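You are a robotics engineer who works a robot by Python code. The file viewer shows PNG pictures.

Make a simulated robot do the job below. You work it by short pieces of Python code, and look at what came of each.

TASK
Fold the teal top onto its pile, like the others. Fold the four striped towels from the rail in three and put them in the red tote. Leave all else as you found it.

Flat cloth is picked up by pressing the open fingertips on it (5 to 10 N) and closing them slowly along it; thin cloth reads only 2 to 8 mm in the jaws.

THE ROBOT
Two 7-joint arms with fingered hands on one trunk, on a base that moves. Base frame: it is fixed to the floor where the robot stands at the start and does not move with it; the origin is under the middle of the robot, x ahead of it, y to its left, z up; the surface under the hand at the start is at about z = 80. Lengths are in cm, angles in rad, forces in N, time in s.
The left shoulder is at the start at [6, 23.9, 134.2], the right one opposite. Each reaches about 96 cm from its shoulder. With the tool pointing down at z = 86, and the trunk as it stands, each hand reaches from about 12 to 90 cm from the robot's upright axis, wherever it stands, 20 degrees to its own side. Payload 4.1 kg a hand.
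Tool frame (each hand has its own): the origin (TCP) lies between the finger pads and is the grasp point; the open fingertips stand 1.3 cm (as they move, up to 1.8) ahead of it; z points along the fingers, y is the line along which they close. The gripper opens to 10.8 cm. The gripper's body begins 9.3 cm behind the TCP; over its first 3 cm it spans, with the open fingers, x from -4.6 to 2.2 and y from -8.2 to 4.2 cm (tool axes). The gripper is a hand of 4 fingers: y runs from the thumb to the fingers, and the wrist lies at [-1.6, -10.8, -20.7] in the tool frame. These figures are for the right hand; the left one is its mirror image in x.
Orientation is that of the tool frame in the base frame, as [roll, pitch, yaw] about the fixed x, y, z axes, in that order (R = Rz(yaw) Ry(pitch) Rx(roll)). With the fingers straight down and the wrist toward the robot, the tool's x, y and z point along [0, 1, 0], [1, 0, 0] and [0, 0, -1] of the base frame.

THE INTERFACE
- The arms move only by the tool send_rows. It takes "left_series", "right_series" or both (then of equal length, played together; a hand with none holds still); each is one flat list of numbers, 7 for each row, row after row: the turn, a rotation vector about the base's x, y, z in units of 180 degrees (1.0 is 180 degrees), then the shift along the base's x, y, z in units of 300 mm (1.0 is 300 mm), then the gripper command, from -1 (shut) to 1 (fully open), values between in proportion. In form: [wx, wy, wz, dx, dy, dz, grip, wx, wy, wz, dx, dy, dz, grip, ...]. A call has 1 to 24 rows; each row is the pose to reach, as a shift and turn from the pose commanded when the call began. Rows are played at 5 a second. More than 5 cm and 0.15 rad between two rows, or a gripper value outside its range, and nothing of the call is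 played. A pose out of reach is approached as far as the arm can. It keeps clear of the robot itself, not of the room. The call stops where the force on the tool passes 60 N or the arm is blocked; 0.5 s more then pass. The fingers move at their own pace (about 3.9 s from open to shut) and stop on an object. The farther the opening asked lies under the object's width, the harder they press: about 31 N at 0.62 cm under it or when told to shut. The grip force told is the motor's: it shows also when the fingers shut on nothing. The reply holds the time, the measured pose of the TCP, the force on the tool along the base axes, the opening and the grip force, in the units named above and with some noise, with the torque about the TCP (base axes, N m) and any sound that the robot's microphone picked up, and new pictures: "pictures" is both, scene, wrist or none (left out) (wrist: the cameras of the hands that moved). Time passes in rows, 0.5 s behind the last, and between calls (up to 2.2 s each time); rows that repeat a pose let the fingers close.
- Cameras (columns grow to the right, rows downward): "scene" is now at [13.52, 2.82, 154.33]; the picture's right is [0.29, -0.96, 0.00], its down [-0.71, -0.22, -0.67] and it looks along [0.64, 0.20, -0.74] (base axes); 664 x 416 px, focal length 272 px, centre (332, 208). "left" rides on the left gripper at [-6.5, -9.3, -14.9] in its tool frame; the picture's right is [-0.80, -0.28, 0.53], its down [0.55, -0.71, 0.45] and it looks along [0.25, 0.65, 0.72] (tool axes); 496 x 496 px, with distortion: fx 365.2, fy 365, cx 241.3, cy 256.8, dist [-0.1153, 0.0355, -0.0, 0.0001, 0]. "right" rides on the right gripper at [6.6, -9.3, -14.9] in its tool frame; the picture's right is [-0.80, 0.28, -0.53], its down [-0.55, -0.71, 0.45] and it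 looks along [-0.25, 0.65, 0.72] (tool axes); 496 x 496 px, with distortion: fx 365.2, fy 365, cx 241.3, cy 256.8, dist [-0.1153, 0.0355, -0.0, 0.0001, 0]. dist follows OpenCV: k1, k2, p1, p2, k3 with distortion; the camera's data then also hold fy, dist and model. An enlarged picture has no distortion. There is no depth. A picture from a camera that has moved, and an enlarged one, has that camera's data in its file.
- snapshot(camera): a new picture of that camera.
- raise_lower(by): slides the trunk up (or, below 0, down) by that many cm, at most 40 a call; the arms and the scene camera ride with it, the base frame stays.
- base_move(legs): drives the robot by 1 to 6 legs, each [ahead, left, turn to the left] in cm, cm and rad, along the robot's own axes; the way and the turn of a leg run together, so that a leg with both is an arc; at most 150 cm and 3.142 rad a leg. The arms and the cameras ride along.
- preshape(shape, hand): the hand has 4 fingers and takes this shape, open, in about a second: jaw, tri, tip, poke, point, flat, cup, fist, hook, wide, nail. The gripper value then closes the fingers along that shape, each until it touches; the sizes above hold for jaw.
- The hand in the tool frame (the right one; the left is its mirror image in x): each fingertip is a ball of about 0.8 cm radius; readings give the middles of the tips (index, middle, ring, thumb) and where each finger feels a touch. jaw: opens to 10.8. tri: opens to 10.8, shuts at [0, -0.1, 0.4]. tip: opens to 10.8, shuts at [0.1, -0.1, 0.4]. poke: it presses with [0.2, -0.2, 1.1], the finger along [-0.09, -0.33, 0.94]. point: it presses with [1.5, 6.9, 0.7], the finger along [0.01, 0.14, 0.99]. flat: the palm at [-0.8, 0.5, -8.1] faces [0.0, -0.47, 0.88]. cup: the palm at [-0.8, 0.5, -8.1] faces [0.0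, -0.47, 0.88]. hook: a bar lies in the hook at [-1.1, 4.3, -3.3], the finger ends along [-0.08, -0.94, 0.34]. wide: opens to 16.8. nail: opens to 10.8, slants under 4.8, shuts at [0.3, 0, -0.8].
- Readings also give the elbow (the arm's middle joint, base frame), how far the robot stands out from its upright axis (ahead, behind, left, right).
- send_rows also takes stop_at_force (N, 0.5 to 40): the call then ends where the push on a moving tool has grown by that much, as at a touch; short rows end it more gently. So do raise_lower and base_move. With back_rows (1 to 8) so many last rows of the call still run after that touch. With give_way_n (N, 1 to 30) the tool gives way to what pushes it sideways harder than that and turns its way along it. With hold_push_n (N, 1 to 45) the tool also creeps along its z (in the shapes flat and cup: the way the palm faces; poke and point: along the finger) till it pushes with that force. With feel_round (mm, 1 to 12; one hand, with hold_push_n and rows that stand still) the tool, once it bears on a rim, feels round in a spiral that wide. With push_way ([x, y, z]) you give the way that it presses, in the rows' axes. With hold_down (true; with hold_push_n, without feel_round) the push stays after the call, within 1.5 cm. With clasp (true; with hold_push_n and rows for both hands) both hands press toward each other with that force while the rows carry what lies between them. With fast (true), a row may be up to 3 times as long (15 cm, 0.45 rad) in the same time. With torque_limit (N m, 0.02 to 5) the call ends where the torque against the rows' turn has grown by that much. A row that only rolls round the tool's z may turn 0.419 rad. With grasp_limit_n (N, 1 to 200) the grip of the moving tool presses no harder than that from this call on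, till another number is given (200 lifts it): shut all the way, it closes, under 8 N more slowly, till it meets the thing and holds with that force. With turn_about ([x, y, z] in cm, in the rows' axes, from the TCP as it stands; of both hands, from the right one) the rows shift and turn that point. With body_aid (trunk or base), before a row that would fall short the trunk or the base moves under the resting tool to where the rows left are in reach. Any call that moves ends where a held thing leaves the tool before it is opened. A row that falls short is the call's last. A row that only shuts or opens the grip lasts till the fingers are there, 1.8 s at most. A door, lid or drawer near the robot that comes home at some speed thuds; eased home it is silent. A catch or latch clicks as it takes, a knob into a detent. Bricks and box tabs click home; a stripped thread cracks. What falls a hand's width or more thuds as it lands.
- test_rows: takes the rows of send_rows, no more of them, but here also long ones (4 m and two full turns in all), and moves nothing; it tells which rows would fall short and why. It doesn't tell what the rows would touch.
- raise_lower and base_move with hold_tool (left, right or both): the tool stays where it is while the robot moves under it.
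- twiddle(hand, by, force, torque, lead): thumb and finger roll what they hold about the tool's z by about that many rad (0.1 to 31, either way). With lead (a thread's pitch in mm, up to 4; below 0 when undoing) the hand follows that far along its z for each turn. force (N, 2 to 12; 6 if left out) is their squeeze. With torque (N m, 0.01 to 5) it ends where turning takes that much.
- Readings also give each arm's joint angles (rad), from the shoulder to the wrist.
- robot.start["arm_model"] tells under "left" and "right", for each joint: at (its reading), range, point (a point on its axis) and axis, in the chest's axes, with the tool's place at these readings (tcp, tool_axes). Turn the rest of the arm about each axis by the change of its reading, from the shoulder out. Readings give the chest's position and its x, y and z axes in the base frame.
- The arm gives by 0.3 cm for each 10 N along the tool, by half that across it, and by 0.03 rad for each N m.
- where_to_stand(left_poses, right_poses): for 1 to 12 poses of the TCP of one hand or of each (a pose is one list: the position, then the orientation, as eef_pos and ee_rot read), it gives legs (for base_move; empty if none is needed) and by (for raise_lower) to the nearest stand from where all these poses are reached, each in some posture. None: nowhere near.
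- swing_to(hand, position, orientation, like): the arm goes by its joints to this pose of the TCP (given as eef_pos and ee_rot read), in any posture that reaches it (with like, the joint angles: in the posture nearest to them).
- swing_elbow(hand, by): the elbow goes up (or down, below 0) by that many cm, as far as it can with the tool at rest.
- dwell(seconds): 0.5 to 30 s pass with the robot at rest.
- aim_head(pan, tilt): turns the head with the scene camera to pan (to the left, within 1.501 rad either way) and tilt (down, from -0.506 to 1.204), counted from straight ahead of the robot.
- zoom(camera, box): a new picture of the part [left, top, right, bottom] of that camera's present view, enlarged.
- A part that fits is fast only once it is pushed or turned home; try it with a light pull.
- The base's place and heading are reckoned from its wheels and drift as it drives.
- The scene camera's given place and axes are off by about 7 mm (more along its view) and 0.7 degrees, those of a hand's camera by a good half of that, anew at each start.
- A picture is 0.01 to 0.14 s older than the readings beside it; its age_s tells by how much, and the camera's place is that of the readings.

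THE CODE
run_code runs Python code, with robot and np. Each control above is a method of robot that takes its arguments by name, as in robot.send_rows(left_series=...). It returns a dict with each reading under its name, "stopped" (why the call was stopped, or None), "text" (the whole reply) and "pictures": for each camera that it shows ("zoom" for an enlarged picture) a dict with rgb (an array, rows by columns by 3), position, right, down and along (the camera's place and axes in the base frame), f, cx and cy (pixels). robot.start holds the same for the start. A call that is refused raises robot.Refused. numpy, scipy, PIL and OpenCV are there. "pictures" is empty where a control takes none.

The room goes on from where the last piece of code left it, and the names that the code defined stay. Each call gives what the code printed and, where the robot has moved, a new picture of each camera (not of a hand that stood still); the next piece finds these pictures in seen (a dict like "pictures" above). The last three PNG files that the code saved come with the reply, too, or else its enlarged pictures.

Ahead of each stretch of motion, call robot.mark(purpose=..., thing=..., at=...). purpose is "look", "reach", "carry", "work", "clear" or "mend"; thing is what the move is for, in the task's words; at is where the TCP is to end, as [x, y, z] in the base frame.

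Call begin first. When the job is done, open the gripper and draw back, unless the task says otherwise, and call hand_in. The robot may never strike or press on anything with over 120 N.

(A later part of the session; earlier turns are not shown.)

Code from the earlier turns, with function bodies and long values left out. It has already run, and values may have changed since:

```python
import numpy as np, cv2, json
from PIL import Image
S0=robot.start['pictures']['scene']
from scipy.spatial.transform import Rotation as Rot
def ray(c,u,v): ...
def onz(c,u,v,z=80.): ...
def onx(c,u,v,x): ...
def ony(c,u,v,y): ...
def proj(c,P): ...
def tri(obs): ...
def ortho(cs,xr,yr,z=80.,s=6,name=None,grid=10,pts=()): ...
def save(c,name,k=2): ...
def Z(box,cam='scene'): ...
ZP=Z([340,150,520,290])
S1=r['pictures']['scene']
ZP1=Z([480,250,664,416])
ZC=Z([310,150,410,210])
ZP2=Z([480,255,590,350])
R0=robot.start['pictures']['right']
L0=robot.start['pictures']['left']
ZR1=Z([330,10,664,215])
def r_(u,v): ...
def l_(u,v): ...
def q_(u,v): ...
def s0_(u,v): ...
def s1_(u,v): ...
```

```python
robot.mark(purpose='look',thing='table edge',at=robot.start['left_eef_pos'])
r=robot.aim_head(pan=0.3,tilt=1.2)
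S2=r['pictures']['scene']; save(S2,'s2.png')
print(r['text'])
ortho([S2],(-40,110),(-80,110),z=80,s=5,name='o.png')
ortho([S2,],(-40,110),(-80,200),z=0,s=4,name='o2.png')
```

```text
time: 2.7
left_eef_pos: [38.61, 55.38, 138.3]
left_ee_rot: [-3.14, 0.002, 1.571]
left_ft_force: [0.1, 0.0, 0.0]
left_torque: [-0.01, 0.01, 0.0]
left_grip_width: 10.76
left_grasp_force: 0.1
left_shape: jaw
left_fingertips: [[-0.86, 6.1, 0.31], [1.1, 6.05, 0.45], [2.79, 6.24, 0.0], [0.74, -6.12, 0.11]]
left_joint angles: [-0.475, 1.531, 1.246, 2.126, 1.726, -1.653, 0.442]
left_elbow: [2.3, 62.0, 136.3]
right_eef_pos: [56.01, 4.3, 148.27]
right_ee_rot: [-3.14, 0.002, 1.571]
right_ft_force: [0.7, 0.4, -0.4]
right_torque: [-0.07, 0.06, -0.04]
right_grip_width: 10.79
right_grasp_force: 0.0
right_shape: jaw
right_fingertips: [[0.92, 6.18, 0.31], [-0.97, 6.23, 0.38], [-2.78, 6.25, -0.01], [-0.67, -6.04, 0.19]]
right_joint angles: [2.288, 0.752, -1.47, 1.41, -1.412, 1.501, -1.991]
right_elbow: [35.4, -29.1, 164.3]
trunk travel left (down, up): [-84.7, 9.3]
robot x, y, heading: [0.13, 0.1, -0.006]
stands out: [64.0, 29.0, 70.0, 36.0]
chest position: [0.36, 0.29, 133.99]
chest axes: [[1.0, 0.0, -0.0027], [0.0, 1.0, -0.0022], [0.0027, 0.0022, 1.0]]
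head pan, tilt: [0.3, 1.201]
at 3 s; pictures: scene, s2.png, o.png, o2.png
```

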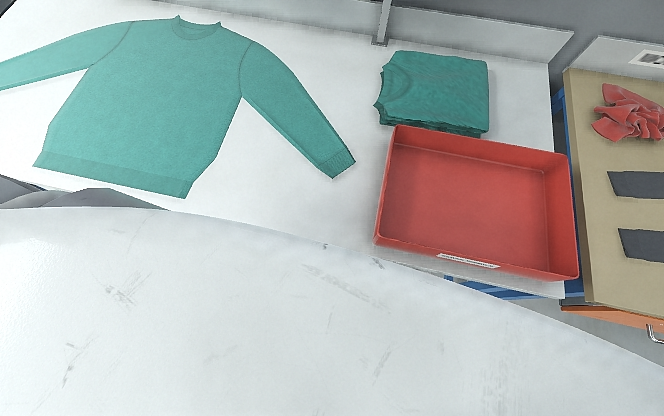

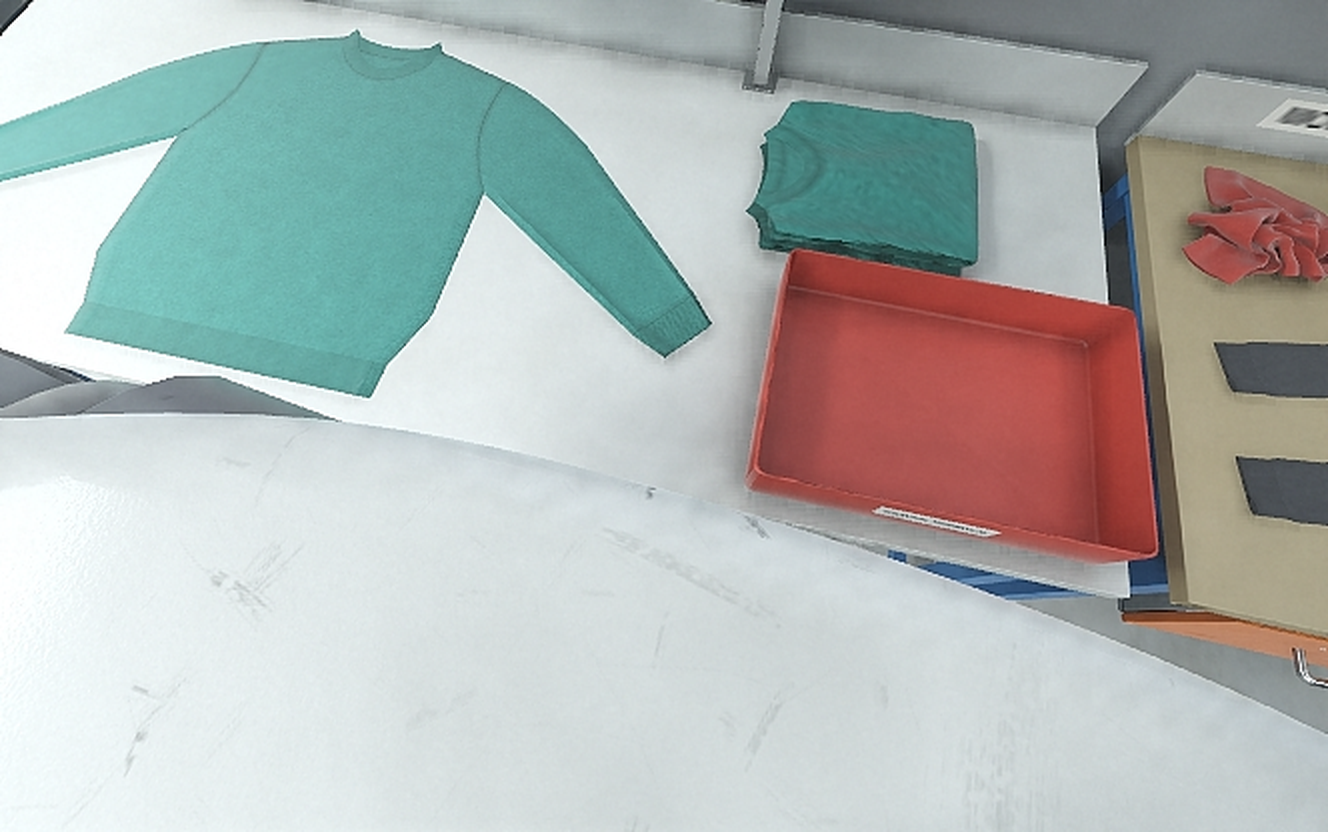

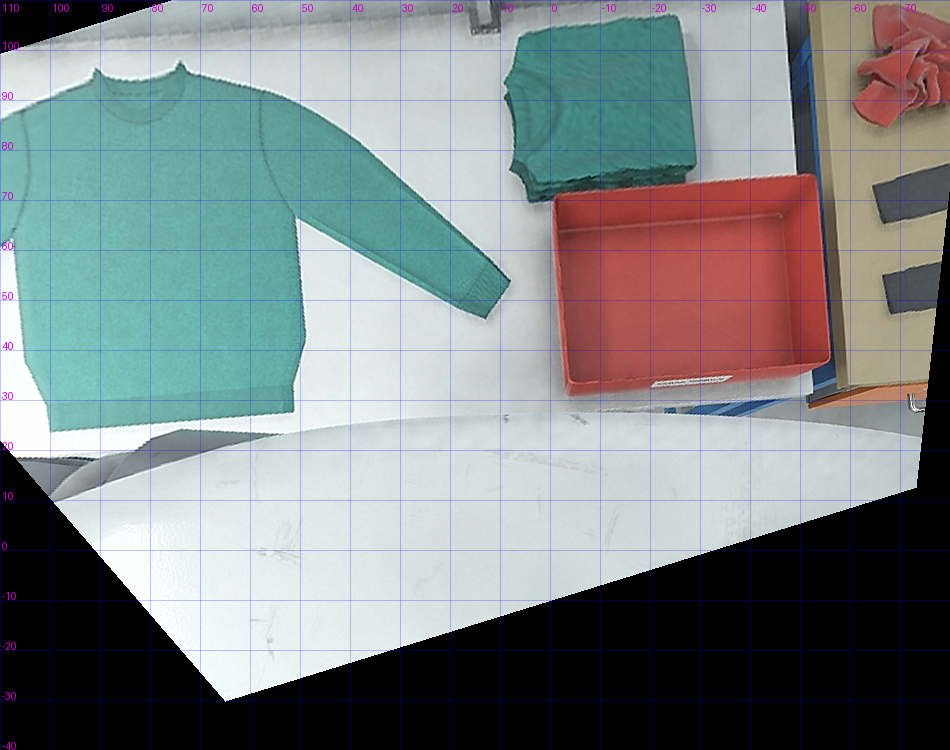

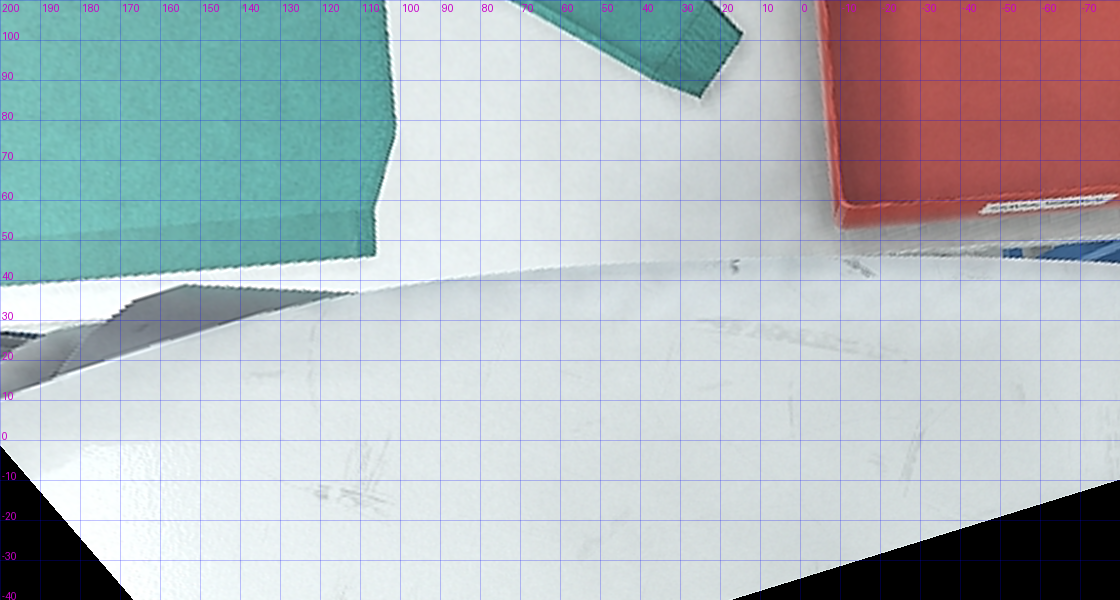

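```python
print(S0['position'],S1['position'],S2['position'])
for z in (140,130,120,80,30,0): print(z,onz(S2,332,240,z).round(1),onz(S0,320,403,z).round(1),onz(S1,170,348,z).round(1))
print('foot',onz(S0,83,337,2).round(1),onz(S0,0,299,2).round(1),onz(S1,207,271,2).round(1),onz(S1,170,212,60).round(1))
AM=robot.start['arm_model']
def fk(h,q):
    m=AM[h];R=np.eye(3);t=np.zeros(3);pts=[];axs=[]
    for i in range(7):
        a=np.array(m['axis'][i]);a=a/np.linalg.norm(a);p=np.array(m['point'][i])
        pts.append(R@p+t);axs.append(R@a)
        Ri=Rot.from_rotvec(a*(q[i]-m['at'][i])).as_matrix()
        t=t+R@(p-Ri@p);R=R@Ri
    return R@np.array(m['tcp'])+t,R@np.array(m['tool_axes']).T,np.array(pts),np.array(axs)
def ik(h,p,R,q0,it=80,mid=0.02):
    q=np.array(q0,float);rg=np.array(AM[h]['range']);c=rg.mean(1);w=(rg[:,1]-rg[:,0])/2
    for k in range(it):
        P,Q,pts,axs=fk(h,q)
        e=np.r_[(p-P)/30,Rot.from_matrix(R@Q.T).as_rotvec()]
        J=np.vstack([np.cross(axs,P-pts).T/30,axs.T])
        Ji=J.T@np.linalg.inv(J@J.T+2e-3*np.eye(6))
        n=np.linalg.norm(e)
        dq=Ji@(e*min(1,0.4/max(n,1e-9)))
        if k<it-10: dq+=(np.eye(7)-Ji@J)@(-mid*10*((q-c)/w)**3)
        q=np.clip(q+dq,rg[:,0]+.03,rg[:,1]-.03)
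        if n<1e-3 and k>12 : break
    P,Q,pts,axs=fk(h,q)
    return q,np.linalg.norm(p-P),np.linalg.norm(Rot.from_matrix(R@Q.T).as_rotvec()),pts
for h in('left','right'):
    P,Q,pts,_=fk(h,robot.start[h+'_joint angles']);print(P,Q.round(2),pts.round(1))
    print(np.linalg.norm(pts[3]-pts[1]),np.linalg.norm(pts[5]-pts[3]))
Zb=Z([270,376,370,416]);save(Zb,'a.png',1)
```

```text
[ 13.52   2.82 154.33] [ 11.38   7.1  155.26] [ 11.02   2.07 151.63]
140 [ 13.9   2.9 140. ] [ 15.    3.8 140. ] [  8.8  17.3 140. ]
130 [ 16.3   3.7 130. ] [ 16.    4.5 130. ] [  7.1  24.  130. ]
120 [ 18.7   4.4 120. ] [ 17.    5.1 120. ] [  5.4  30.6 120. ]
80 [28.5  7.4 80. ] [21.1  7.8 80. ] [-1.4 57.3 80. ]
30 [40.6 11.1 30. ] [26.2 11.2 30. ] [-9.9 90.7 30. ]
0 [47.9 13.3  0. ] [29.2 13.3  0. ] [-15.  110.7   0. ]
foot [ 19.3 142.    2. ] [ 21.4 206.2   2. ] [ 20.2 144.5   2. ] [ 17.2 141.   60. ]
[37.88045038 54.75796883  4.81623431] [[ 0.  1.  0.]
 [ 1. -0.  0.]
 [ 0.  0. -1.]] [[ 6.6 16.3  0.1]
 [ 5.6 23.6  0.3]
 [ 3.9 34.9  0.3]
 [ 2.  61.8  2.5]
 [ 9.8 60.  10.1]
 [27.  56.3 25.5]
 [30.3 56.3 21.1]]
38.414679564879044 34.38568648804563
[55.20438024  3.62566568 14.62372853] [[ 0.  1.  0.]
 [ 1. -0.  0.]
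 [ 0.  0. -1.]] [[  6.6 -16.8   0. ]
 [  8.3 -23.1   3.5]
 [ 16.  -26.   11.4]
 [ 35.  -29.5  30.3]
 [ 40.8 -21.2  34.5]
 [ 44.3   1.9  35.3]
 [ 47.6   1.9  30.9]]
38.41710559851287 33.18355376459115
at 3 s; pictures: a.png
```

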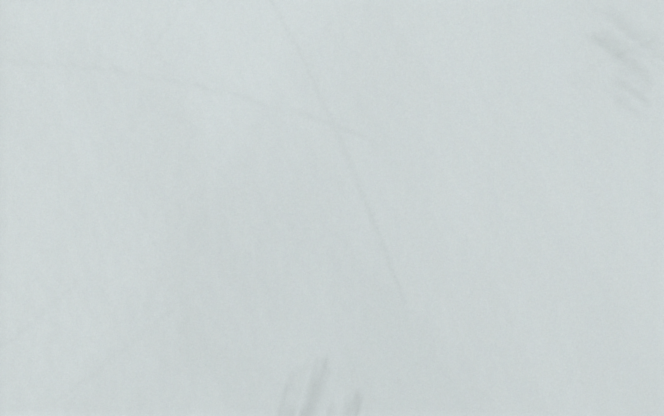

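```python
from scipy.interpolate import CubicHermiteSpline, PchipInterpolator
TF=dict(o=np.array([26.3,0.,0.]),th=0.081)
def Rz(a): return Rot.from_euler('z',a).as_matrix()
def B(p): return TF['o']+Rz(TF['th'])@np.asarray(p,float)     # table -> base
def T(p): return Rz(-TF['th'])@(np.asarray(p,float)-TF['o'])   # base -> table
RD=np.array([[0,1,0],[1,0,0],[0,0,-1.]])
def ori(yaw=0,fwd=0,side=0):
    return Rz(np.radians(yaw))@Rot.from_euler('y',-fwd,degrees=True).as_matrix()@Rot.from_euler('x',side,degrees=True).as_matrix()@RD
ST=dict(r=r); G={'left':10.8,'right':10.8}; HS=('left','right')
def upd(r):
    if 'left_eef_pos' in r: ST['r']={**ST['r'],**r}
    return r
def pose(h):
    r=ST['r'];return T(r[h+'_eef_pos']),Rz(-TF['th'])@Rot.from_euler('xyz',r[h+'_ee_rot']).as_matrix()
def rob():
    x,y,a=ST['r']['robot x, y, heading'];p=T([x,y,0]);return np.array([p[0],p[1],a-TF['th']])
def show(r=None):
    r=r or ST['r']
    print('t',r.get('time'),'stopped:',r.get('stopped'),'| robot',rob().round(3),'chest z',ST['r']['chest position'][2])
    for h in HS:
        p,R=pose(h);s=ST['r']
        print(' ',h,p.round(1),'z',R[:,2].round(2),'y',R[:,1].round(2),'F',s[h+'_ft_force'],'w',s[h+'_grip_width'],'gf',s[h+'_grasp_force'],'elb',T(s[h+'_elbow']).round(0),'q',np.round(s[h+'_joint angles'],2).tolist())
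    known=('time','left_eef','left_ee_','left_ft','left_torque','left_grip_w','left_grasp','left_shape','left_fingertips','left_joint','left_elbow','right_eef','right_ee_','right_ft','right_torque','right_grip_w','right_grasp','right_shape','right_fingertips','right_joint','right_elbow','trunk travel','robot x','stands out','chest','head pan')
    for l in r.get('text','').split('\n'):
        if l and not l.startswith(known): print('  >',l)
def track(h,wps,smooth=True):
    """wps: list of (rows, pos|None, R|None, opening|None) in the table frame"""
    p0,R0_=pose(h);ts=[0];P=[p0];Rs=[R0_];gs=[G[h]]
    for n,p,R,g in wps:
        ts.append(ts[-1]+n);P.append(P[-1] if p is None else np.array(p,float));Rs.append(Rs[-1] if R is None else R);gs.append(gs[-1] if g is None else g)
    ts=np.array(ts,float);k=np.arange(1,int(ts[-1])+1)
    def itp(Y):
        Y=np.array(Y,float)
        if not smooth: return np.array([[np.interp(t,ts,Y[:,j]) for j in range(Y.shape[1])] for t in k])
        d=PchipInterpolator(ts,Y).derivative()(ts);d[0]=0.6*(Y[1]-Y[0])/(ts[1]-ts[0]);d[-1]=0.3*(Y[-1]-Y[-2])/(ts[-1]-ts[-2])
        return CubicHermiteSpline(ts,Y,d)(k)
    Q=[Rot.from_matrix(R).as_quat() for R in Rs]
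    for i in range(1,len(Q)):
        if Q[i]@Q[i-1]<0: Q[i]=-Q[i]
    return itp(P),Rot.from_quat(itp(Q)).as_matrix(),np.interp(k,ts,gs)
def torows(h,Pk,Rk,gk,ref=None):
    p0,R0_=ref or pose(h);M=Rz(TF['th']);out=[]
    for p,R,g in zip(Pk,Rk,gk):
        out+=list(M@Rot.from_matrix(R@R0_.T).as_rotvec()/np.pi)+list(M@(p-p0)/30)+[float(np.clip(g/5.4-1,-1,1))]
    return [float(x) for x in out]
def steps(h,tr):
    p0,R0_=pose(h);P=np.vstack([p0,tr[0]]);Rs=np.concatenate([R0_[None],tr[1]])
    return np.linalg.norm(np.diff(P,axis=0),axis=1).max(),max(Rot.from_matrix(Rs[i+1]@Rs[i].T).magnitude() for i in range(len(Rs)-1))
def move(L=None,R=None,smooth=True,test=False,quiet=False,**kw):
    W={h:w for h,w in(('left',L),('right',R)) if w}
    f=1.0
    for _ in range(12):
        tr={h:track(h,[(max(1,int(round(n*f))),p,Q,g) for n,p,Q,g in w],smooth) for h,w in W.items()}
        s=np.array([steps(h,t) for h,t in tr.items()]).max(0)
        lim=(14.5,.43) if kw.get('fast') else (4.9,.147)
        if s[0]<=lim[0] and s[1]<=lim[1]: break
        f*=1.08
    N=max(len(t[0]) for t in tr.values())
    for h in tr:
        t=tr[h];m=N-len(t[0])
        if m: tr[h]=tuple(np.concatenate([a,np.repeat(a[-1:],m,0)]) for a in t)
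    if test:
        idx=np.unique(np.linspace(0,N-1,min(N,24)).round().astype(int))
        r=robot.test_rows(**{h+'_series':torows(h,*[a[idx] for a in t]) for h,t in tr.items()});print('N',N,r['text']);return r
    nc=int(np.ceil(N/24));cuts=np.linspace(0,N,nc+1).round().astype(int)
    for a,b in zip(cuts[:-1],cuts[1:]):
        r=upd(robot.send_rows(**{h+'_series':torows(h,*[x[a:b] for x in t]) for h,t in tr.items()},**kw))
        for h,t in tr.items(): G[h]=float(t[2][b-1])
        if r['stopped'] or (b<N and max(np.linalg.norm(pose(h)[0]-t[0][b-1]) for h,t in tr.items())>2): break
    if not quiet: print('rows',N,'err',{h:round(float(np.linalg.norm(pose(h)[0]-t[0][-1])),2) for h,t in tr.items()});show(r)
    return r
def mark(purpose,thing,p): robot.mark(purpose=purpose,thing=thing,at=[round(float(x),1) for x in B(p)])
def drive(u,v,a=0.,**kw):
    c=rob();d=Rz(-c[2])@np.array([u-c[0],v-c[1],0])
    r=upd(robot.base_move(legs=[[float(d[0]),float(d[1]),float(a-c[2])]],**kw));show(r);return r
def ikT(h,p,R,base,cz,q0):
    M=Rz(-base[2]);o=np.array([base[0]+0.25,base[1]+0.2,cz])
    q,ep,er,pts=ik(h,M@(np.array(p,float)-o),M@R,q0)
    return q,ep,er,(pts@M)+o
def chk(h,seq,base,cz,q0=None):
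    q=np.array(q0 if q0 is not None else ST['r'][h+'_joint angles']);rg=np.array(AM[h]['range'])
    for p,R in seq:
        q,ep,er,pts=ikT(h,p,R,base,cz,q)
        print(' ',h,np.round(p,0),'err %.1f %.2f'%(ep,er),'margin %.2f'%np.minimum(q-rg[:,0],rg[:,1]-q).min(),'q',q.round(2).tolist(),'elb',pts[3].round(0),'wr',pts[5].round(0))
    return q
def camT(c):
    M=Rz(-TF['th']);d=dict(c);d['position']=T(c['position'])
    for k in('right','down','along'): d[k]=M@np.array(c[k])
    return d
for cz in (124,116,110):
    print(cz)
    chk('left',[((30,100,105),ori()),((64,99,81),ori()),((45,99,110),ori(0,40)),((50,99,143),ori(0,80))],(-21,76,0),cz)
    chk('right',[((30,52,105),ori()),((64,53,81),ori()),((45,53,110),ori(0,40)),((50,53,143),ori(0,80))],(-21,76,0),cz)
```

```text
124
  left [ 30 100 105] err 0.0 0.00 margin 0.06 q [-0.86, 2.51, 0.55, 2.44, 0.67, -0.75, 1.99] elb [  4. 124. 147.] wr [ 19. 102. 126.]
  left [64 99 81] err 46.7 0.68 margin 0.03 q [-1.12, 2.54, 0.73, 1.41, 0.18, -0.28, 2.45] elb [  8. 124. 142.] wr [ 40. 118. 134.]
  left [ 45  99 110] err 5.6 0.11 margin 0.03 q [-1.12, 2.54, 0.66, 2.13, -0.16, -1.11, 2.51] elb [  8. 125. 142.] wr [ 23. 103. 121.]
  left [ 50  99 143] err 0.0 0.00 margin 0.05 q [-0.92, 2.52, 0.85, 1.91, -0.34, -1.18, 2.46] elb [  5. 123. 146.] wr [ 28. 101. 136.]
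  right [ 30  52 105] err 0.0 0.00 margin 0.26 q [1.58, 1.42, -1.51, 2.26, -2.04, 1.13, -1.8] elb [  7.  21. 136.] wr [ 19.  50. 126.]
  right [64 53 81] err 0.0 0.00 margin 0.14 q [1.2, 0.52, -1.47, 0.48, -1.62, 0.57, -2.86] elb [ 24.  43. 114.] wr [ 53.  51. 102.]
  right [ 45  53 110] err 1.4 0.06 margin 0.03 q [1.07, 1.25, -0.98, 2.24, -2.83, 1.22, -1.69] elb [ 10.  21. 124.] wr [ 23.  52. 119.]
  right [ 50  53 143] err 7.4 0.32 margin 0.03 q [1.15, 1.19, -0.52, 2.15, -2.83, 1.12, -1.88] elb [ 12.  23. 126.] wr [ 25.  52. 136.]
116
  left [ 30 100 105] err 0.0 0.00 margin 0.05 q [-0.63, 2.43, 0.62, 2.47, 1.08, -0.79, 1.7] elb [ -1. 125. 141.] wr [ 19. 102. 126.]
  left [64 99 81] err 39.0 0.60 margin 0.03 q [-1.12, 2.54, 0.71, 1.41, 0.58, -0.23, 2.11] elb [  8. 124. 134.] wr [ 41. 121. 126.]
  left [ 45  99 110] err 0.0 0.00 margin 0.04 q [-1.01, 2.53, 0.72, 2.18, 0.01, -1.0, 2.34] elb [  6. 124. 137.] wr [ 23. 101. 119.]
  left [ 50  99 143] err 0.0 0.00 margin 0.07 q [-0.81, 2.5, 0.9, 1.84, -0.22, -1.02, 2.37] elb [  3. 123. 140.] wr [ 28. 101. 136.]
  right [ 30  52 105] err 0.0 0.00 margin 0.30 q [1.7, 1.48, -1.43, 2.21, -1.82, 1.2, -1.95] elb [  5.  21. 131.] wr [ 19.  50. 126.]
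  right [64 53 81] err 0.0 0.00 margin 0.29 q [1.32, 0.66, -1.51, 0.7, -1.68, 0.68, -2.71] elb [ 24.  40. 112.] wr [ 53.  51. 102.]
  right [ 45  53 110] err 0.0 0.00 margin 0.17 q [1.51, 1.36, -1.29, 2.22, -2.69, 1.17, -1.59] elb [  9.  22. 127.] wr [ 23.  51. 119.]
  right [ 50  53 143] err 4.0 0.18 margin 0.03 q [1.51, 1.3, -0.79, 2.02, -2.83, 1.07, -1.78] elb [ 11.  23. 128.] wr [ 26.  52. 136.]
110
  left [ 30 100 105] err 0.0 0.00 margin 0.09 q [-0.49, 2.39, 0.71, 2.42, 1.38, -0.86, 1.49] elb [ -3. 125. 136.] wr [ 19. 102. 126.]
  left [64 99 81] err 34.0 0.55 margin 0.03 q [-1.12, 2.54, 0.69, 1.42, 0.93, -0.24, 1.81] elb [  8. 124. 128.] wr [ 41. 123. 119.]
  left [ 45  99 110] err 0.0 0.00 margin 0.09 q [-0.87, 2.48, 0.74, 2.19, 0.18, -0.93, 2.21] elb [  4. 125. 133.] wr [ 23. 101. 119.]
  left [ 50  99 143] err 0.0 0.00 margin 0.07 q [-0.74, 2.5, 0.95, 1.76, -0.12, -0.91, 2.29] elb [  2. 123. 136.] wr [ 28. 101. 136.]
  right [ 30  52 105] err 0.0 0.00 margin 0.37 q [1.78, 1.5, -1.37, 2.15, -1.68, 1.28, -2.05] elb [  4.  21. 127.] wr [ 19.  50. 126.]
  right [64 53 81] err 0.0 0.00 margin 0.32 q [1.39, 0.72, -1.49, 0.79, -1.68, 0.76, -2.68] elb [ 24.  38. 110.] wr [ 53.  51. 102.]
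  right [ 45  53 110] err 0.0 0.00 margin 0.34 q [1.65, 1.4, -1.29, 2.17, -2.53, 1.14, -1.67] elb [  8.  22. 124.] wr [ 23.  51. 119.]
  right [ 50  53 143] err 1.4 0.07 margin 0.03 q [1.71, 1.31, -0.91, 1.89, -2.83, 1.01, -1.81] elb [ 10.  24. 126.] wr [ 27.  52. 136.]
at 3 s; pictures: none, as the robot has not moved
```

```python
rng=np.random.default_rng(0)
MIR=np.array([1,1,-1,1,-1,-1,-1])
def sols(h,p,R,base,cz,n=40,top=6,pr=True):
    rg=np.array(AM[h]['range']);out=[]
    for i in range(n):
        q,ep,er,pts=ikT(h,p,R,base,cz,rng.uniform(rg[:,0],rg[:,1])*0.8+0.2*rg.mean(1))
        if ep<0.3 and er<0.01:
            m=np.minimum(q-rg[:,0],rg[:,1]-q).min()
            if all(np.abs(q-o[1]).max()>0.6 for o in out): out.append((m,q,pts))
    out.sort(key=lambda o:-o[0])
    if pr:
        for m,q,pts in out[:top]: print('  m %.2f'%m,q.round(2).tolist(),'elb',pts[3].round(0),'wr',pts[5].round(0))
    return out
for nm,p,R,b in (('pre',(30,52,105),ori(),(-21,76,0)),('pinch',(64,53,81),ori(),(-21,76,0)),('mid',(42,53,112),ori(0,35),(-21,76,0)),('high',(52,53,144),ori(0,70),(-21,76,0)),('low',(-5,53,82),ori(0,20),(-40,76,0))):
    print(nm);sols('right',p,R,b,116)
```

```text
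pre
  m 0.31 [1.17, 1.37, -0.75, 2.2, -1.89, 1.49, -2.05] elb [  7.  20. 121.] wr [ 19.  50. 126.]
  m 0.05 [-0.55, 2.48, 0.53, 2.47, 1.07, -0.73, 1.74] elb [ -1.  28. 143.] wr [ 19.  50. 126.]
  m 0.04 [-0.57, 2.53, 0.62, 2.09, -1.57, 0.68, -1.94] elb [  0.  30. 144.] wr [ 19.  50. 126.]
pinch
  m 1.00 [1.06, 0.59, -1.03, 1.08, 0.77, -0.96, 0.79] elb [ 21.  39. 104.] wr [ 53.  51. 102.]
  m 0.90 [1.33, 0.7, -1.66, 1.13, 1.05, -0.68, 1.09] elb [ 23.  38. 113.] wr [ 53.  51. 102.]
  m 0.74 [0.92, 0.34, -0.43, 1.0, 0.4, -1.15, 0.45] elb [20. 46. 97.] wr [ 53.  51. 102.]
  m 0.45 [0.96, 0.05, 0.2, 0.89, -0.06, -1.17, 0.09] elb [20. 55. 96.] wr [ 53.  51. 102.]
  m 0.29 [1.37, 0.66, -1.66, 0.7, -1.55, 0.62, -2.71] elb [ 24.  40. 113.] wr [ 53.  51. 102.]
  m 0.25 [1.46, -0.15, 1.82, 0.71, -1.17, -0.79, -0.45] elb [ 24.  64. 110.] wr [ 53.  51. 102.]
mid
  m 0.28 [1.11, 1.29, -0.67, 2.23, -2.49, 1.33, -1.95] elb [  9.  20. 119.] wr [ 21.  51. 123.]
  m 0.20 [0.75, 0.03, 0.03, 2.32, -0.13, -1.79, 0.09] elb [15. 54. 90.] wr [ 21.  51. 123.]
  m 0.14 [0.71, 0.67, -0.35, 2.38, 0.19, -1.68, 0.81] elb [13. 32. 96.] wr [ 21.  51. 123.]
  m 0.09 [1.56, 1.42, -1.63, 2.42, 0.25, -1.21, 1.81] elb [  7.  21. 127.] wr [ 21.  51. 123.]
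  m 0.03 [-0.77, 2.54, 0.94, 2.12, -2.49, 0.9, -1.24] elb [  4.  30. 141.] wr [ 21.  51. 123.]
high
  m 0.62 [1.19, 0.43, -0.08, 1.89, -0.03, -1.23, 0.44] elb [ 24.  44. 108.] wr [ 29.  51. 141.]
  m 0.59 [1.25, 0.94, -0.54, 1.92, 0.08, -1.14, 1.05] elb [ 19.  30. 117.] wr [ 29.  51. 141.]
  m 0.58 [1.83, 1.33, -1.48, 1.94, 0.06, -0.99, 1.77] elb [  9.  25. 133.] wr [ 29.  51. 141.]
  m 0.30 [1.39, -0.1, 0.47, 1.87, -0.2, -1.23, -0.25] elb [ 24.  65. 110.] wr [ 29.  51. 141.]
  m 0.13 [1.63, 1.27, -0.84, 1.84, -2.74, 1.02, -1.95] elb [ 11.  25. 130.] wr [ 29.  51. 141.]
  m 0.03 [-0.72, 2.53, 0.88, 1.77, 0.03, -0.83, 2.24] elb [  3.  30. 142.] wr [ 29.  51. 141.]
low
at 3 s; pictures: none, as the robot has not moved
```

```python
qg=np.array([1.1,0.7,-0.9,1.6,0.6,-1.2,1.0])
for cz in (122,):
    q=chk('right',[((32,53,98),ori(0,10)),((50,53,92),ori(0,5)),((64,53,81),ori()),((58,53,90),ori(0,15)),((47,53,104),ori(0,40)),((45,53,125),ori(0,65))],(-21,76,0),cz,qg)
    q=chk('right',[((23,53,125),ori(0,65)),((25,53,146),ori(0,75)),((52,53,146),ori(0,75)),((40,53,125),ori(0,65)),((20,53,105),ori(0,50)),((-5,53,83),ori(0,20))],(-43,76,0),cz,q)
b=rob();print(b)
M=Rz(b[2])
for h,s in(('right',-1),('left',1)):
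    p=np.array([b[0],b[1],0])+M@np.array([54,s*23,110])
    q1,ep,er,pts=ikT(h,p,M@ori(0,10),b,134,qg*(MIR if h=='left' else 1));print(h,p,q1.round(2),ep,er)
    q0=np.array(ST['r'][h+'_joint angles'])
    for t in np.linspace(0,1,9):
        P,Q,pts,_=fk(h,q0+(q1-q0)*t);print('   ',(P+[0,0,134]).round(0),(pts[3]+[0,0,134]).round(0))
```

```text
right [32 53 98] err 1.7 0.04 margin 0.03 q [0.67, 1.16, -0.96, 2.48, 0.36, -1.49, 1.43] elb [  5.  20. 111.] wr [ 19.  51. 116.]
  right [50 53 92] err 0.0 0.00 margin 0.65 q [0.86, 0.92, -1.01, 1.86, 0.54, -1.2, 1.17] elb [ 13.  27. 109.] wr [ 37.  51. 112.]
  right [64 53 81] err 0.0 0.00 margin 0.91 q [1.02, 0.52, -1.05, 0.94, 0.73, -0.85, 0.77] elb [ 21.  41. 107.] wr [ 53.  51. 102.]
  right [58 53 90] err 0.0 0.00 margin 0.94 q [0.83, 0.77, -0.96, 1.57, 0.32, -0.99, 1.11] elb [ 15.  31. 105.] wr [ 42.  51. 107.]
  right [ 47  53 104] err 0.0 0.00 margin 0.38 q [0.54, 0.87, -0.74, 2.14, -0.18, -1.16, 1.24] elb [  6.  26. 102.] wr [ 25.  51. 113.]
  right [ 45  53 125] err 0.0 0.00 margin 0.24 q [0.65, 0.83, -0.52, 2.27, -0.34, -1.16, 1.13] elb [ 10.  27. 104.] wr [ 22.  51. 124.]
  right [ 23  53 125] err 0.0 0.00 margin 0.24 q [0.63, 0.76, -0.47, 2.27, -0.33, -1.15, 1.04] elb [-12.  29. 102.] wr [ -0.  51. 124.]
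  right [ 25  53 146] err 0.0 0.00 margin 0.39 q [1.05, 0.8, -0.37, 2.12, -0.1, -1.2, 0.93] elb [ -3.  31. 114.] wr [  2.  51. 141.]
  right [ 52  53 146] err 0.0 0.00 margin 0.88 q [1.35, 0.47, -0.34, 0.94, -0.4, -0.4, 1.03] elb [  4.  45. 120.] wr [ 29.  51. 141.]
  right [ 40  53 125] err 0.0 0.00 margin 0.84 q [0.82, 0.56, -0.4, 1.68, -0.34, -0.77, 0.99] elb [ -5.  37. 103.] wr [ 17.  51. 124.]
  right [ 20  53 105] err 0.0 0.00 margin 0.27 q [0.26, 0.59, -0.49, 2.24, -0.43, -1.03, 0.95] elb [-23.  33.  91.] wr [ -3.  51. 110.]
  right [-5 53 83] err 0.0 0.00 margin 0.06 q [-0.36, 0.67, -0.72, 2.45, -0.56, -1.09, 1.0] elb [-47.  30.  92.] wr [-22.  51.  99.]
[-26.0761051    2.21712492  -0.087     ]
right [ 25.72118408 -25.38796218 110.        ] [ 0.7   1.16 -0.98  2.48  0.37 -1.47  1.43] 0.453014384870037 0.010202042422531983
    [ 55.   4. 149.] [ 35. -29. 164.]
    [ 52.  11. 144.] [ 39. -33. 159.]
    [ 50.  16. 146.] [ 41. -37. 153.]
    [ 52.  15. 149.] [ 42. -41. 147.]
    [ 58.   9. 149.] [ 41. -44. 141.]
    [ 64.   1. 143.] [ 39. -48. 135.]
    [ 66.  -8. 132.] [ 36. -51. 131.]
    [ 62. -16. 120.] [ 31. -54. 127.]
    [ 54. -24. 110.] [ 27. -56. 124.]
left [ 29.71813747  20.43806059 110.        ] [ 0.82  1.22 -0.75  2.29 -2.42  1.38 -1.94] 0.0201060466111071 0.0006139187255228154
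    [ 38.  55. 139.] [  2.  62. 136.]
    [ 47.  61. 144.] [  4.  62. 134.]
    [ 52.  61. 153.] [  7.  62. 132.]
    [ 53.  52. 161.] [ 10.  62. 130.]
    [ 52.  36. 162.] [ 13.  61. 128.]
    [ 48.  20. 152.] [ 17.  60. 127.]
    [ 46.  11. 135.] [ 21.  59. 127.]
    [ 48.  13. 118.] [ 24.  58. 128.]
    [ 54.  23. 110.] [ 28.  56. 129.]
at 3 s; pictures: none, as the robot has not moved
```

```python
for nm,p,R,b in (('pre',(40,99,98),ori(0,10),(-21,76,0)),('pinch',(64,99,81),ori(),(-21,76,0)),('high',(52,99,144),ori(0,70),(-21,76,0))):
    print(nm);sols('left',p,R,b,122,n=60,top=8)
```

```text
pre
  m 0.45 [1.38, 1.25, -1.43, 2.06, -2.37, 1.06, -1.74] elb [ 12. 129. 129.] wr [ 26. 101. 117.]
  m 0.27 [0.49, 0.67, -0.48, 2.25, 0.31, -1.64, 0.86] elb [  7. 121.  97.] wr [ 26. 101. 116.]
  m 0.23 [0.51, -0.16, 0.11, 2.14, -0.2, -1.78, -0.08] elb [ 6. 92. 90.] wr [ 26. 101. 116.]
  m 0.22 [0.95, 1.2, -1.21, 2.29, 0.45, -1.27, 1.5] elb [ 10. 131. 118.] wr [ 26. 101. 117.]
pinch
  m 0.94 [1.23, 0.61, -1.63, 0.99, 1.0, -0.62, 1.06] elb [ 23. 112. 114.] wr [ 53. 101. 102.]
  m 0.78 [0.92, 0.38, -0.66, 0.88, 0.51, -0.95, 0.55] elb [ 20. 107. 103.] wr [ 53. 101. 102.]
  m 0.52 [0.91, 0.12, 0.0, 0.77, 0.07, -1.02, 0.19] elb [ 19.  99. 101.] wr [ 53. 101. 102.]
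  m 0.30 [1.36, -0.11, 1.78, 0.56, -1.19, -0.69, -0.37] elb [ 23.  90. 112.] wr [ 53. 101. 102.]
  m 0.28 [1.17, -0.12, 1.09, 0.62, -0.67, -0.86, -0.23] elb [ 22.  91. 107.] wr [ 53. 101. 102.]
  m 0.28 [1.44, -0.12, 2.24, 0.98, 2.18, 0.64, 2.05] elb [ 23.  88. 114.] wr [ 53. 101. 102.]
  m 0.24 [1.19, -0.16, 1.59, 0.93, 2.46, 0.87, 2.36] elb [ 21.  90. 107.] wr [ 53. 101. 102.]
  m 0.19 [1.23, 0.56, -1.49, 0.54, -1.64, 0.59, -2.81] elb [ 24. 110. 114.] wr [ 53. 101. 102.]
high
  m 0.54 [1.04, 0.57, -0.21, 1.98, -0.07, -1.16, 0.66] elb [ 21. 113. 111.] wr [ 29. 101. 141.]
  m 0.52 [1.19, 1.06, -0.71, 1.99, -0.04, -1.1, 1.3] elb [ 16. 126. 123.] wr [ 29. 101. 141.]
  m 0.51 [1.69, 1.34, -1.47, 2.0, -0.08, -1.04, 1.86] elb [ 10. 128. 137.] wr [ 29. 101. 141.]
  m 0.32 [1.19, -0.08, 0.35, 1.97, -0.15, -1.19, -0.16] elb [ 22.  90. 110.] wr [ 29. 101. 141.]
  m 0.03 [-0.79, 2.53, 0.82, 1.85, -0.1, -0.93, 2.36] elb [  4. 122. 147.] wr [ 29. 101. 141.]
at 3 s; pictures: none, as the robot has not moved
```

```python
qg=np.array([0.8,0.8,-0.8,2.0,0.4,-1.3,1.05]);SW={}
for h,s in(('right',-1),('left',1)):
    p=np.array([b[0],b[1],0])+M@np.array([62,s*24,108])
    q1,ep,er,pts=ikT(h,p,M@ori(0,10),b,134,qg);print(h,p,q1.round(2),ep,er);SW[h]=(p,M@ori(0,10),q1)
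    q0=np.array(ST['r'][h+'_joint angles'])
    for t in np.linspace(0,1,9):
        P,Q,pts,_=fk(h,q0+(q1-q0)*t);print('   ',(P+[0,0,134]).round(0),(pts[3]+[0,0,134]).round(0),Q[:,2].round(1))
```

```text
right [ 38.68014198  46.70357268 108.        ] [ 0.53  1.1  -0.75  2.28  0.4  -1.38  1.25] 0.009333201253358814 0.0002012285792890072
    [ 55.   4. 149.] [ 35. -29. 164.] [ 0.  0. -1.]
    [ 52.  12. 145.] [ 39. -33. 158.] [-0.3  0.6 -0.8]
    [ 51.  16. 147.] [ 42. -37. 152.] [-0.3  0.9 -0.2]
    [ 55.  14. 151.] [ 42. -40. 145.] [0.  0.9 0.4]
    [ 62.   7. 151.] [ 41. -44. 138.] [0.6 0.6 0.6]
    [ 69.  -3. 145.] [ 39. -48. 132.] [0.9 0.2 0.2]
    [ 72. -13. 133.] [ 35. -51. 127.] [ 0.9 -0.  -0.3]
    [ 68. -22. 120.] [ 30. -54. 123.] [ 0.6 -0.1 -0.8]
    [ 59. -30. 108.] [ 24. -56. 120.] [ 0.2 -0.  -1. ]
left [ 42.85087595  94.52203123 108.        ] [ 0.73  0.89 -0.88  2.16  0.4  -1.38  1.16] 0.0074170129772258425 0.00017560179353404037
    [ 38.  55. 139.] [  2.  62. 136.] [ 0.  0. -1.]
    [ 41.  57. 133.] [  3.  62. 132.] [-0.  -0.1 -1. ]
    [ 44.  57. 127.] [  6.  62. 128.] [-0.  -0.1 -1. ]
    [ 49.  55. 122.] [  9.  61. 125.] [-0.  -0.1 -1. ]
    [ 53.  50. 117.] [ 13.  60. 122.] [-0.  -0.1 -1. ]
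    [ 57.  44. 113.] [ 17.  58. 120.] [-0.  -0.1 -1. ]
    [ 61.  36. 110.] [ 22.  55. 118.] [ 0.  -0.1 -1. ]
    [ 63.  28. 109.] [ 27.  52. 118.] [ 0.1 -0.  -1. ]
    [ 64.  18. 108.] [ 32.  49. 118.] [ 0.2 -0.  -1. ]
at 3 s; pictures: none, as the robot has not moved
```

```python
def swing(h,p,R,like):
    r=upd(robot.swing_to(hand=h,position=[float(x) for x in B(p)],orientation=[float(x) for x in Rot.from_matrix(Rz(TF['th'])@R).as_euler('xyz')],like=[float(x) for x in like]));show(r);return r
b=rob();M=Rz(b[2])
for h,s in(('left',1),('right',-1)):
    p=np.array([b[0],b[1],0])+M@np.array([62,s*25,110])
    q1,ep,er,pts=ikT(h,p,M@ori(0,10),b,134,qg);print(h,p,q1.round(2),ep,er)
    mark('reach','teal top',p)
    swing(h,p,M@ori(0,10),q1)
mark('reach','teal top',(41,51,110))
upd(robot.aim_head(pan=0.,tilt=0.8))
r=drive(-21,75.6,0)
```

```text
left [ 37.86166114  21.73537404 110.        ] [ 0.66  1.04 -0.8   2.24  0.46 -1.38  1.2 ] 0.008675013447385504 0.00018979337107122746
t 6.2 stopped: None | robot [-26.076   2.217  -0.087] chest z 133.98
  left [ 38.   21.9 109.9] z [ 0.17 -0.01 -0.99] y [ 0.98 -0.08  0.17] F [1.1, 2.6, -1.4] w 10.78 gf 0.0 elb [  6.  53. 120.] q [0.66, 1.02, -0.78, 2.25, 0.46, -1.41, 1.18]
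  right [ 30.    1.9 148.3] z [-0. -0. -1.] y [ 1.   -0.08 -0.  ] F [0.6, -0.6, -0.6] w 10.79 gf 0.2 elb [  7. -30. 164.] q [2.29, 0.75, -1.47, 1.41, -1.41, 1.5, -1.99]
right [ 33.51714659 -28.07552028 110.        ] [ 0.67  1.05 -0.8   2.25  0.46 -1.39  1.2 ] 0.008748113606483678 0.00019119367201864642
t 10.4 stopped: None | robot [-26.076   2.217  -0.087] chest z 133.92
  left [ 38.   21.7 109.9] z [ 0.17 -0.01 -0.99] y [ 0.98 -0.08  0.17] F [-0.2, -1.2, 0.4] w 10.78 gf 0.1 elb [  7.  53. 120.] q [0.66, 1.02, -0.78, 2.25, 0.46, -1.41, 1.18]
  right [ 33.5 -28.1 110. ] z [ 0.17 -0.02 -0.98] y [ 0.98 -0.09  0.17] F [1.0, -1.1, 0.8] w 10.79 gf 0.0 elb [ -3. -53. 120.] q [0.64, 1.03, -0.76, 2.26, 0.45, -1.41, 1.18]
t 15.8 stopped: None | robot [-2.3870e+01  7.4506e+01 -1.9000e-02] chest z 133.92
  left [ 38.8  98.  109.9] z [ 0.17  0.   -0.99] y [ 0.99 -0.02  0.17] F [-0.3, -0.1, -0.6] w 10.78 gf 0.0 elb [  6. 127. 120.] q [0.66, 1.02, -0.78, 2.25, 0.46, -1.41, 1.18]
  right [ 37.6  48.1 110. ] z [ 0.17 -0.   -0.98] y [ 0.98 -0.02  0.17] F [2.4, 0.1, -0.3] w 10.79 gf 0.0 elb [  3.  21. 120.] q [0.64, 1.03, -0.76, 2.26, 0.45, -1.41, 1.18]
at 16 s; pictures: scene, right, left
```

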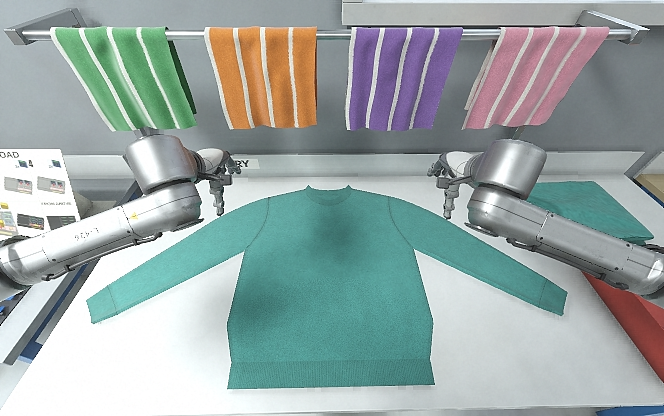

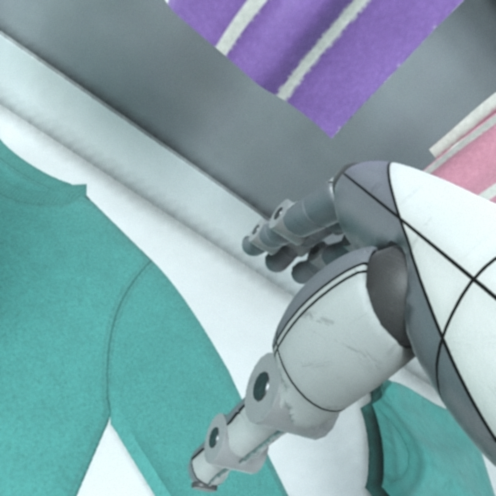

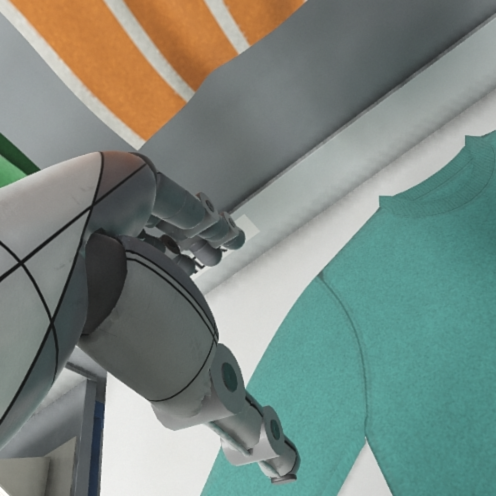

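```python
def drive(u,v,a=0.,**kw):
    c=rob();d=Rz(-c[2])@np.array([u-c[0],v-c[1],0]);t=a-c[2]
    if abs(t)>1e-4:
        A=np.array([[np.sin(t),-(1-np.cos(t))],[1-np.cos(t),np.sin(t)]])/t;d=np.linalg.solve(A,d[:2])
    r=upd(robot.base_move(legs=[[float(d[0]),float(d[1]),float(t)]],**kw));show(r);return r
def snap(c='scene'): return camT(robot.snapshot(camera=c)['pictures'][c])
def zoomT(box,cam='scene'): return camT(Z(box,cam))
S3,R3,L3=camT(seen['scene']),camT(seen['right']),camT(seen['left'])
Z3=zoomT([220,160,450,300]);save(Z3,'a.png')
im=np.hstack([L3['rgb'],R3['rgb']]);Image.fromarray(im).resize((1984,992),Image.LANCZOS).save('b.png')
ortho([S3],(-10,90),(-10,165),z=80.3,s=7,name='o.png')
```

```text
at 16 s; pictures: a.png, b.png, o.png
```

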